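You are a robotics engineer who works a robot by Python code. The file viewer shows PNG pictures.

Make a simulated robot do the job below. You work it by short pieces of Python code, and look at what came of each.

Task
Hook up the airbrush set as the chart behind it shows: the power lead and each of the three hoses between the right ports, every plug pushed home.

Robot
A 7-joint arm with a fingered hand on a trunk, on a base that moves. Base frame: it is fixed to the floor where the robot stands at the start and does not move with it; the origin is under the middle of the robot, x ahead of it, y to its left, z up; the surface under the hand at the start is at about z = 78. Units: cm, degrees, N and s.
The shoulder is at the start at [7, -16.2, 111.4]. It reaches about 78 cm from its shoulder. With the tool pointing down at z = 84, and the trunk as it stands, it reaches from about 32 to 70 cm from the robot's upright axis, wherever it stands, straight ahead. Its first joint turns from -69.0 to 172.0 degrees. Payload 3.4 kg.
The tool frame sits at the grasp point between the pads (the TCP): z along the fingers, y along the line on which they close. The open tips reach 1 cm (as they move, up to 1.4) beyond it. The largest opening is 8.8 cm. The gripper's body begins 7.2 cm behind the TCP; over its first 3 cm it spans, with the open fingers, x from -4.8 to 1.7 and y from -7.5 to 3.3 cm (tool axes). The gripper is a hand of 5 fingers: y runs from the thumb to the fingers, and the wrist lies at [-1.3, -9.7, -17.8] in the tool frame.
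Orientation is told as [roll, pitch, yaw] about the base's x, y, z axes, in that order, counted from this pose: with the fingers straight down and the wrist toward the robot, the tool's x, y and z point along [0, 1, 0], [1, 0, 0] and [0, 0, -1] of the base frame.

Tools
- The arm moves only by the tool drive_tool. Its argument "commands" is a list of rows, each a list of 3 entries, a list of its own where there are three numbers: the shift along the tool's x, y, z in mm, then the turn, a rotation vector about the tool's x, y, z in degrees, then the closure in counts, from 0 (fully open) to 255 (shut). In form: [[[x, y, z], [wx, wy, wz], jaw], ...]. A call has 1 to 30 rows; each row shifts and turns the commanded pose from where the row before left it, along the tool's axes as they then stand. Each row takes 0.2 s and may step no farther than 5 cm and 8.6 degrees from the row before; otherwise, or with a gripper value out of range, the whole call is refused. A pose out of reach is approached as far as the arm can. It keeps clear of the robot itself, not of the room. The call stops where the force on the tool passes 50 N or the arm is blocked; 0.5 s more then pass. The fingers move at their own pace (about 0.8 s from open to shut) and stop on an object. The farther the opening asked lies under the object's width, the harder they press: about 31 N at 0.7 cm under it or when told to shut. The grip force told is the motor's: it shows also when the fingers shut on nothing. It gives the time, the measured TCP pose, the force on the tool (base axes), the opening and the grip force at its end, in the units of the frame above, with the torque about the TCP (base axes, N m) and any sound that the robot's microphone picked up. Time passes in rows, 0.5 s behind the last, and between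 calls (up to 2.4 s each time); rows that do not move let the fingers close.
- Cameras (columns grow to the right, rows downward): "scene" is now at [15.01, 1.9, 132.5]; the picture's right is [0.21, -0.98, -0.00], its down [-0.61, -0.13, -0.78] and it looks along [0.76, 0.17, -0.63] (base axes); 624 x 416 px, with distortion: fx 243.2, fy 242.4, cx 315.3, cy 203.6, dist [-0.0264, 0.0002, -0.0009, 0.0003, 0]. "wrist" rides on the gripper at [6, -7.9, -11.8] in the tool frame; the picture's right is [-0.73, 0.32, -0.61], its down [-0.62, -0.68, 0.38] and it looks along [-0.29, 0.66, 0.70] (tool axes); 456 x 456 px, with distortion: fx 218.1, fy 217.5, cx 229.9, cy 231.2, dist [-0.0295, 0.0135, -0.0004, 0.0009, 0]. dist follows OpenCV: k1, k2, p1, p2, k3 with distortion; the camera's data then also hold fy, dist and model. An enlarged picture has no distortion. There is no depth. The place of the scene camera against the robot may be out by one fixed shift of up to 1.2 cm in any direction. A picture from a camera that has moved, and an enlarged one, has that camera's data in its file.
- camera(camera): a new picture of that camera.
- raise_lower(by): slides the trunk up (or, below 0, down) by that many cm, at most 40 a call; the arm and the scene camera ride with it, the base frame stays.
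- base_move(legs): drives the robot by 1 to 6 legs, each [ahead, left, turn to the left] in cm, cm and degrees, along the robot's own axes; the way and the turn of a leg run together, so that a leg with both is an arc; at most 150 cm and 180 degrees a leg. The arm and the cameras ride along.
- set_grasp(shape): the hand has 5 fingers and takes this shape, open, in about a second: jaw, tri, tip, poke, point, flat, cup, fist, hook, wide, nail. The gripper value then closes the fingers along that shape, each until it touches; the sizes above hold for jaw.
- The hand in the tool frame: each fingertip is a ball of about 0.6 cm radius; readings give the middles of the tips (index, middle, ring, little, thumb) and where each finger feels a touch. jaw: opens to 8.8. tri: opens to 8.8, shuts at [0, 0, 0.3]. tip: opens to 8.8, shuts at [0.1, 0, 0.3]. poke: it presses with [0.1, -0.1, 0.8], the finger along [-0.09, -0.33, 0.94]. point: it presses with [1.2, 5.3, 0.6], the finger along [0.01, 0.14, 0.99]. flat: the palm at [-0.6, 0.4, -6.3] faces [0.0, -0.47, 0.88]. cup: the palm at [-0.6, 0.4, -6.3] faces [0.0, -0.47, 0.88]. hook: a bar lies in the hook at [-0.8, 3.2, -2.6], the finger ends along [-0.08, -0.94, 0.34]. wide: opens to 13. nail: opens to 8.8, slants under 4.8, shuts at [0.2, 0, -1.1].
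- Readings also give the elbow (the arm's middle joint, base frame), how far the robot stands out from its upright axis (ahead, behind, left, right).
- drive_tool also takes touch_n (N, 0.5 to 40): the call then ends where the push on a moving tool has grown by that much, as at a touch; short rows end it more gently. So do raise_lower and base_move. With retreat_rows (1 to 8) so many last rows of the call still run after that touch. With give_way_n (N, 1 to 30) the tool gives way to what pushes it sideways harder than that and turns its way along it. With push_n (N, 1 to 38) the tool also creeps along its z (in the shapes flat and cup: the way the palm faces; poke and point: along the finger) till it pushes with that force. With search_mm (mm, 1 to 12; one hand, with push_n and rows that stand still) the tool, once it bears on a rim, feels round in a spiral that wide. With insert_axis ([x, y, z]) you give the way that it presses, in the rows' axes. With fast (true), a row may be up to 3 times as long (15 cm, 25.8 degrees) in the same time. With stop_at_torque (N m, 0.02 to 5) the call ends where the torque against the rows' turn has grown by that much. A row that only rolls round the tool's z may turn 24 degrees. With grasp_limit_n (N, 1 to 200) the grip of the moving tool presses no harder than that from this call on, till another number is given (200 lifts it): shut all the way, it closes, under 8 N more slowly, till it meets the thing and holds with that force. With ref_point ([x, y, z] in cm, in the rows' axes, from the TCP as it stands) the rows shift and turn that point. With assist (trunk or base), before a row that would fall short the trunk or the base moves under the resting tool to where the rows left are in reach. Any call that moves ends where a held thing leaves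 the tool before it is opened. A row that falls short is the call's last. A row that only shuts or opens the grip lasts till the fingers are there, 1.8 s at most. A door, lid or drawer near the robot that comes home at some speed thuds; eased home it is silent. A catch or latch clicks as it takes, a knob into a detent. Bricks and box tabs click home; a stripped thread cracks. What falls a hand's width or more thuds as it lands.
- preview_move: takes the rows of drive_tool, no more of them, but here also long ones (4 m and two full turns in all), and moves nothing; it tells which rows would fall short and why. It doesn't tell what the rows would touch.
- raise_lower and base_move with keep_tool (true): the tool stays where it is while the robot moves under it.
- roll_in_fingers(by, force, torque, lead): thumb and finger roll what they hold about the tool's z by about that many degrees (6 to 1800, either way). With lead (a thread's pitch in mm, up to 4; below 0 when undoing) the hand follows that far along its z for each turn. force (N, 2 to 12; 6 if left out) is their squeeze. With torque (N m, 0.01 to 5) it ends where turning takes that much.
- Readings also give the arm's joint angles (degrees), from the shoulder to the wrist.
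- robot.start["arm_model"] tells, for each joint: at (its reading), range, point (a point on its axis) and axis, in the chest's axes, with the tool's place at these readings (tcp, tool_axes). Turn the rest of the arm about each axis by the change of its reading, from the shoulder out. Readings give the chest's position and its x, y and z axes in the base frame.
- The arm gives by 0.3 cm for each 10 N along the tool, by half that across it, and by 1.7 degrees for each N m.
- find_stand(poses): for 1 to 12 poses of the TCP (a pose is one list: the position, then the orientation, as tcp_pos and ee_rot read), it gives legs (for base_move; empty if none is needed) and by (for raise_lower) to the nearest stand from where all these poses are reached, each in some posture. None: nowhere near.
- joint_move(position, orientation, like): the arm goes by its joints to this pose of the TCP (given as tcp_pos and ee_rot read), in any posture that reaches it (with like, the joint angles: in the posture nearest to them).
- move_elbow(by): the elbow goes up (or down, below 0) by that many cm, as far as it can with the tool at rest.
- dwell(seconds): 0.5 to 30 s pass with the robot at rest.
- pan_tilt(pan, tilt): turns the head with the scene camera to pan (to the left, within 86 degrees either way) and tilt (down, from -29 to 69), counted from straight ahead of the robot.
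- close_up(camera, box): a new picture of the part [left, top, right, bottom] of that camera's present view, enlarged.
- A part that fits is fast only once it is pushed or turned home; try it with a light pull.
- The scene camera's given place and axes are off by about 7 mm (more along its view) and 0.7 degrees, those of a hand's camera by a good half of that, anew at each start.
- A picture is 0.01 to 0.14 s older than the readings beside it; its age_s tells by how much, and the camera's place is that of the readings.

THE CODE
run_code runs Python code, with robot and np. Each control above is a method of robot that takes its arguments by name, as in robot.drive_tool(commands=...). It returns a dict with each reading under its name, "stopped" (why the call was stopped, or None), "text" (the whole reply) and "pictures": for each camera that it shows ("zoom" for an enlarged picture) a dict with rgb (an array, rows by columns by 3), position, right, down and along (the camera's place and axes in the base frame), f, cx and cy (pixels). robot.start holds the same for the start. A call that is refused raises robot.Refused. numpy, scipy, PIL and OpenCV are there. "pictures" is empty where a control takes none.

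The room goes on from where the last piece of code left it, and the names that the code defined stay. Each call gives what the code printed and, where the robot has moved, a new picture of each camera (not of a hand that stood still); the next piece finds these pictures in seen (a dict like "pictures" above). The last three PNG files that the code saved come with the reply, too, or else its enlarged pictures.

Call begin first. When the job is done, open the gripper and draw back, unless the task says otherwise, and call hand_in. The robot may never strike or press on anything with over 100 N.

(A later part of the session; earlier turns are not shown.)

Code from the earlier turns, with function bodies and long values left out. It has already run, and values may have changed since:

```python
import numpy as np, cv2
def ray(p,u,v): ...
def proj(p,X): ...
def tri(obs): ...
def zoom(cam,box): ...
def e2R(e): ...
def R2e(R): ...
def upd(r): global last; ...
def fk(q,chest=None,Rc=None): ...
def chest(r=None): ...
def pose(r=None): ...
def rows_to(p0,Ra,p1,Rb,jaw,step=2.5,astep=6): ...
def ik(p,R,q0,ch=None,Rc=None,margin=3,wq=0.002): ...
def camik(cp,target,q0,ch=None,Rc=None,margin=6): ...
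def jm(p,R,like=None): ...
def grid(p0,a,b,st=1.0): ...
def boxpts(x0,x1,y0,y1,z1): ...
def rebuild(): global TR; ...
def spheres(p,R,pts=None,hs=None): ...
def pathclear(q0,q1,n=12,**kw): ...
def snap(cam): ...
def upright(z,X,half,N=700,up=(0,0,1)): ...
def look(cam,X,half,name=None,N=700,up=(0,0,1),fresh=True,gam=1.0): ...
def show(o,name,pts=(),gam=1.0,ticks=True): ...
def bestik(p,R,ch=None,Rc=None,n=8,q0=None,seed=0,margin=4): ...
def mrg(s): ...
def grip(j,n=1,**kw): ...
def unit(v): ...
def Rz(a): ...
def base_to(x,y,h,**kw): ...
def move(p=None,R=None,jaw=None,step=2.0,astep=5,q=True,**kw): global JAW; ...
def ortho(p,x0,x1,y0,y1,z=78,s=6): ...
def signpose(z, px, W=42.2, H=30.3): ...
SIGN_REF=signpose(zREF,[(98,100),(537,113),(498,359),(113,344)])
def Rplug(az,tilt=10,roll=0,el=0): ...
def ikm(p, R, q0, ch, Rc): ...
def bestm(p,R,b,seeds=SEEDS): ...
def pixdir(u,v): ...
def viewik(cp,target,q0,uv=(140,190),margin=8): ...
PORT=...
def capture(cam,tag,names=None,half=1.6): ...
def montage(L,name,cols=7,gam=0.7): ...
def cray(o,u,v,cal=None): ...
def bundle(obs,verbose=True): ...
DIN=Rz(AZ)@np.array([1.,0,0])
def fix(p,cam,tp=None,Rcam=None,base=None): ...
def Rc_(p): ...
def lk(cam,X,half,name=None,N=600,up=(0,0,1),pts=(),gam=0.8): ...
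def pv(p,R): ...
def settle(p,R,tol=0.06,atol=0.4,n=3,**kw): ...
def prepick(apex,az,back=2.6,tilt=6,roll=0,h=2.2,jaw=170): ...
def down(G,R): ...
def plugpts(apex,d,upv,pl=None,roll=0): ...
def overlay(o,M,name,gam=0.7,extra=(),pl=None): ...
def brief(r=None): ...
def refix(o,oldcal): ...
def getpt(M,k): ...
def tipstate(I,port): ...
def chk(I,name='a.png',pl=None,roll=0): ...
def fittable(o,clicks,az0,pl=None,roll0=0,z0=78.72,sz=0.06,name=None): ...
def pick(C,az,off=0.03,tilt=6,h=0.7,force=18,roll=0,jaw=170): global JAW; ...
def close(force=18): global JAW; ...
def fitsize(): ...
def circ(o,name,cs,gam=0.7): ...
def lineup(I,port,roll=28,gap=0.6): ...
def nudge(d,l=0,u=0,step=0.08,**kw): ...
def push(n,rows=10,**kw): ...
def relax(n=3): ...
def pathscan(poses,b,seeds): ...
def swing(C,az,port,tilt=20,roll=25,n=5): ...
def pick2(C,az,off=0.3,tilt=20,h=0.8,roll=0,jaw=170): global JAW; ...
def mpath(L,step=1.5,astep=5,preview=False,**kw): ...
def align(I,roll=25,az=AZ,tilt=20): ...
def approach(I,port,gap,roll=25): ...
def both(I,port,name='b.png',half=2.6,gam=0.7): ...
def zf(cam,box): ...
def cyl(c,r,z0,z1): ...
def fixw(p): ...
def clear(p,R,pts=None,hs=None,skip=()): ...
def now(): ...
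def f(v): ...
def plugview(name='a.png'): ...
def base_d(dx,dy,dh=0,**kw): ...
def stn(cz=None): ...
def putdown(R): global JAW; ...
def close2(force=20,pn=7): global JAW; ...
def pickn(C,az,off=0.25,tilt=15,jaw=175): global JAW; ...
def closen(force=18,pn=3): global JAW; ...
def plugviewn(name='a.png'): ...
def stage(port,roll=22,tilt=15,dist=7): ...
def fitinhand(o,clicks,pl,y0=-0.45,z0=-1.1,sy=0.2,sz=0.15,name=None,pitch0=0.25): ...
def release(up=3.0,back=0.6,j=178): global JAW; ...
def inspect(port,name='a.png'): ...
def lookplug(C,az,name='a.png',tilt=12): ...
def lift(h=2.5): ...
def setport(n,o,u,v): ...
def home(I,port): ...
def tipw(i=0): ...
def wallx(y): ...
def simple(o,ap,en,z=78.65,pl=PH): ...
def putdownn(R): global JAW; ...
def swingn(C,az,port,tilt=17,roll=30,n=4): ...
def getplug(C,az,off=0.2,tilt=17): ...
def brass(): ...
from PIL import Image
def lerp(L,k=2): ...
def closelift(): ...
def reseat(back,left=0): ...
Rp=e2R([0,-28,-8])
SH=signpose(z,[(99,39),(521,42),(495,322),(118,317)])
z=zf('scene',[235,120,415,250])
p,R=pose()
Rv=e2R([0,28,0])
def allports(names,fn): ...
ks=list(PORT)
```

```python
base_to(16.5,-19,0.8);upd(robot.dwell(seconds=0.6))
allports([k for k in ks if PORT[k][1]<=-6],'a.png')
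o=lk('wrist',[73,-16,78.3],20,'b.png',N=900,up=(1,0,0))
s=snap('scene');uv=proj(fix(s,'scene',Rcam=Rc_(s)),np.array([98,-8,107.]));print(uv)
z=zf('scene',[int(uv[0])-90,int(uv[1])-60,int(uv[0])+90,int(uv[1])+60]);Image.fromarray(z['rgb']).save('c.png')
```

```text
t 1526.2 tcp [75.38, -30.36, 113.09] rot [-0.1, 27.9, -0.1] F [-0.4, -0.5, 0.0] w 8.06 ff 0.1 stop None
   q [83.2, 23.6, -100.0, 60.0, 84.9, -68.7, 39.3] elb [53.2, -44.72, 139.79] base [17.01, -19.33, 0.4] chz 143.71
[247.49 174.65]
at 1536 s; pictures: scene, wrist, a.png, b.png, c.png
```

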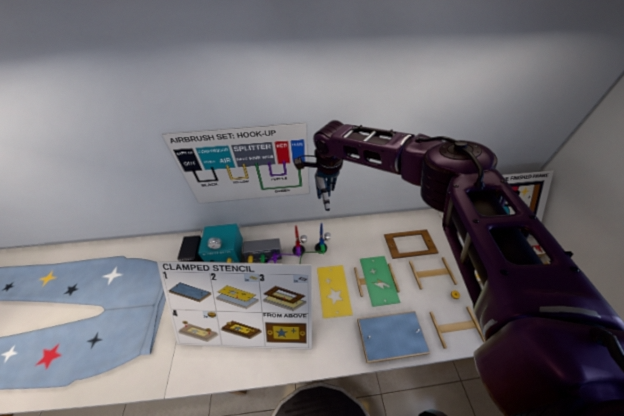

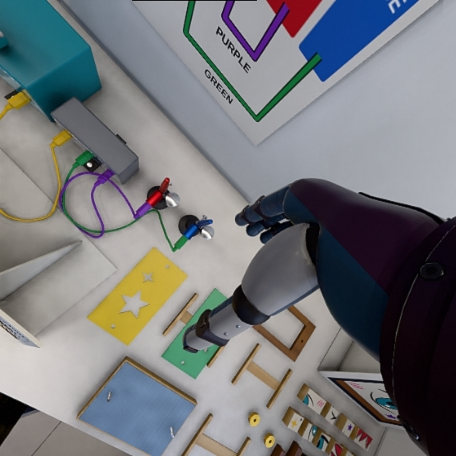

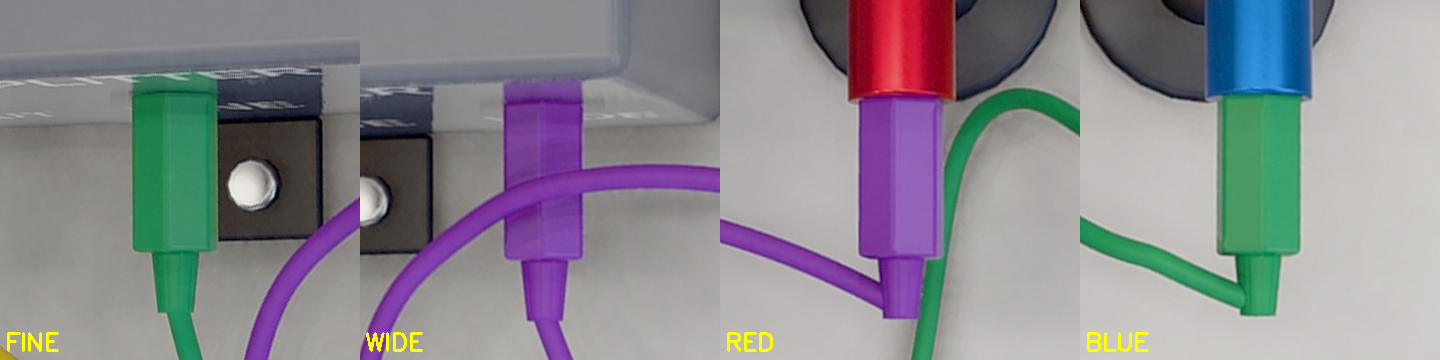

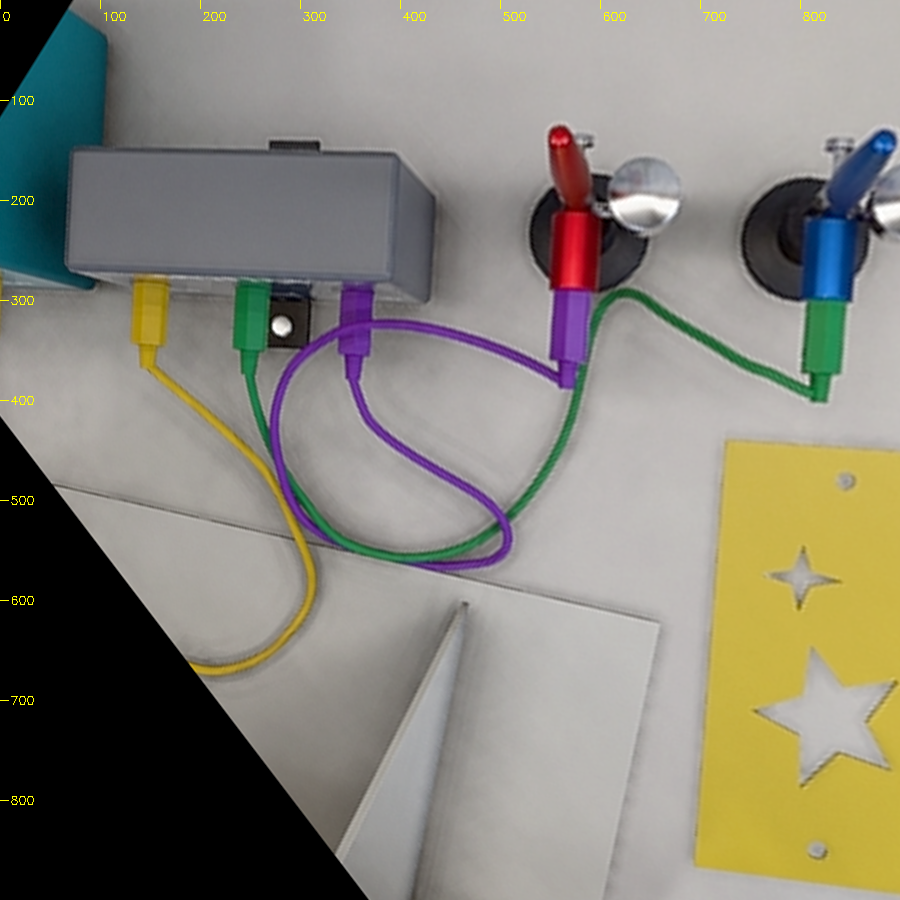

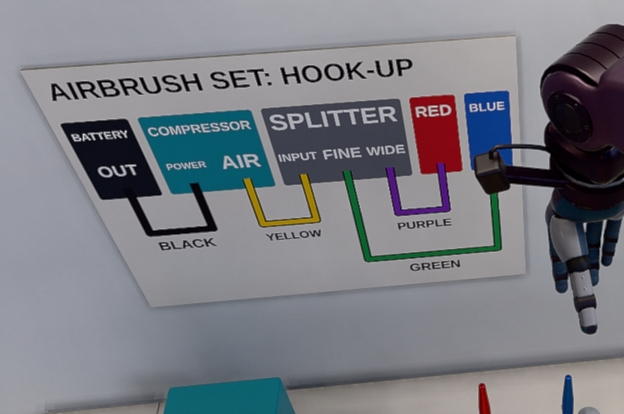

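```python
base_to(-20,-19,0.4)
p,R=pose();move(p+[0,-22,0],R,step=2,touch_n=6)
base_to(-6,0,0.4)
upd(robot.pan_tilt(pan=5,tilt=42));upd(robot.dwell(seconds=3))
s=snap('scene');s0=robot.start['pictures']['scene']
A=ortho(s0,35,100,-100,125,78.3,5);B=ortho(s,35,100,-100,125,78.3,5)
Image.fromarray(np.vstack([A,B])).save('a.png');brief()
```

```text
t 1541.1 tcp [39.31, -30.26, 112.99] rot [0.1, 27.9, 0.2] F [0.4, 0.3, 0.1] w 8.06 ff 0.1 stop None
   q [83.2, 23.7, -99.9, 59.9, 84.9, -68.7, 39.1] elb [16.81, -44.43, 139.74] base [-19.62, -19.02, 0.9] chz 143.73
t 1550.6 tcp [39.08, -52.27, 112.81] rot [0.2, 28.0, 0.1] F [-0.7, 0.5, -0.1] w 8.06 ff 0.0 stop None
   q [80.4, 39.5, -94.5, 42.5, 92.2, -68.3, 3.8] elb [12.96, -52.09, 138.71] base [-19.63, -19.02, 0.9] chz 143.4
   err [-0.23 -0.01 -0.18] 0.2 None
t 1553.5 tcp [52.85, -33.83, 112.97] rot [0.1, 27.9, 0.1] F [0.6, -0.2, 0.1] w 8.06 ff 0.0 stop None
   q [80.4, 39.7, -94.5, 42.7, 92.1, -68.2, 3.9] elb [26.94, -33.55, 138.82] base [-5.49, -0.39, 0.8] chz 143.5
t 1558.4 tcp [52.88, -33.7, 112.98] rot [0.1, 27.9, 0.1] F [0.03, -0.1, -0.06] w 8.06 ff 0.1 stop None
   q [80.4, 39.6, -94.5, 42.7, 92.1, -68.3, 3.9] elb [26.86, -33.38, 139.05] base [-5.49, -0.39, 0.8] chz 143.55
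at 1559 s; pictures: scene, wrist, a.png
```

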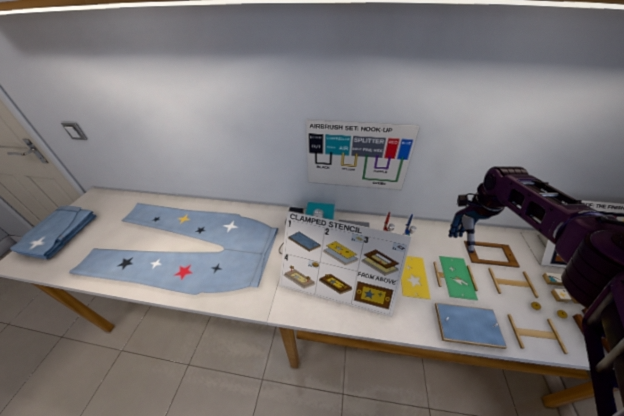

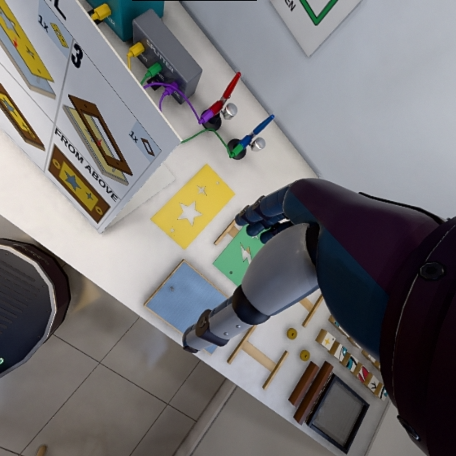

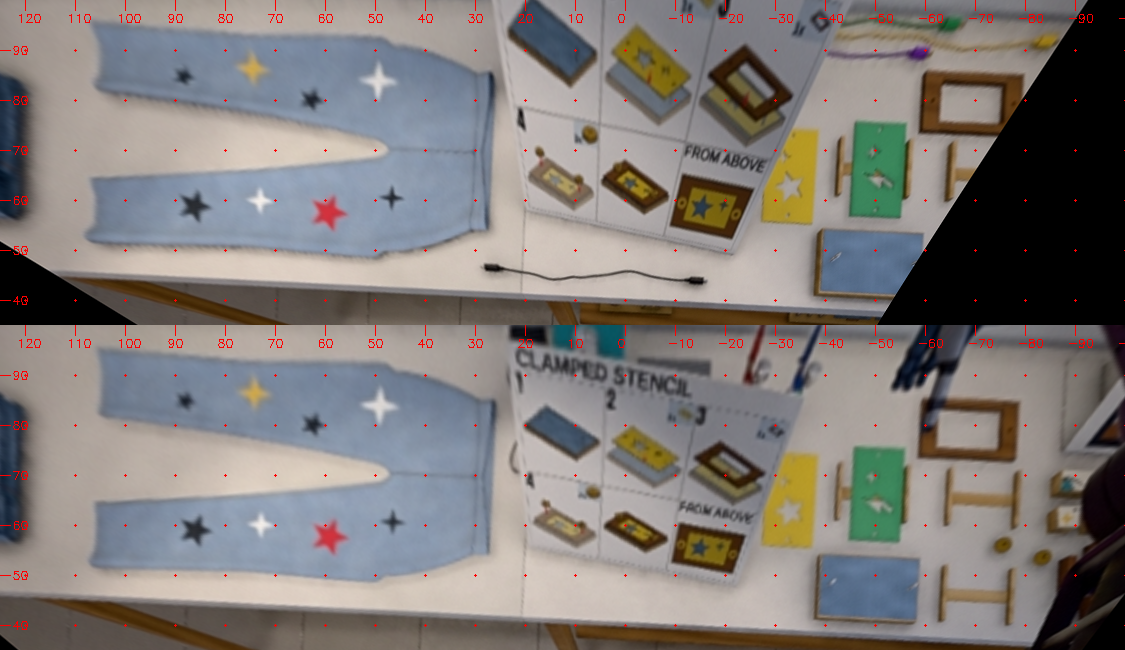

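```python
base_to(-25,0,0.8);upd(robot.dwell(seconds=2));brief()
```

```text
t 1563.5 tcp [33.47, -33.27, 113.02] rot [0.1, 28.0, 0.0] F [-0.4, 0.2, -0.1] w 8.07 ff 0.1 stop None
   q [80.4, 39.6, -94.5, 42.6, 92.1, -68.3, 3.8] elb [7.19, -33.27, 138.77] base [-25.18, 0.02, 0.3] chz 143.36
t 1565.9 tcp [33.38, -33.37, 113.02] rot [0.1, 27.9, 0.0] F [0.01, -0.01, 0.04] w 8.07 ff 0.1 stop None
   q [80.4, 39.6, -94.5, 42.7, 92.1, -68.3, 3.9] elb [7.57, -32.91, 138.84] base [-25.18, 0.02, 0.3] chz 143.36
at 1566 s; pictures: scene, wrist
```

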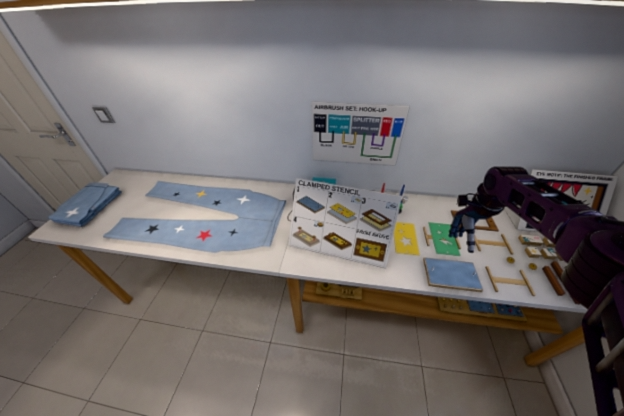

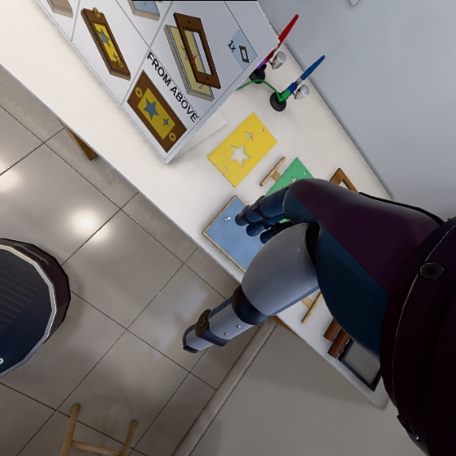

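Request:
hand_in()

```text
Handed in.
```

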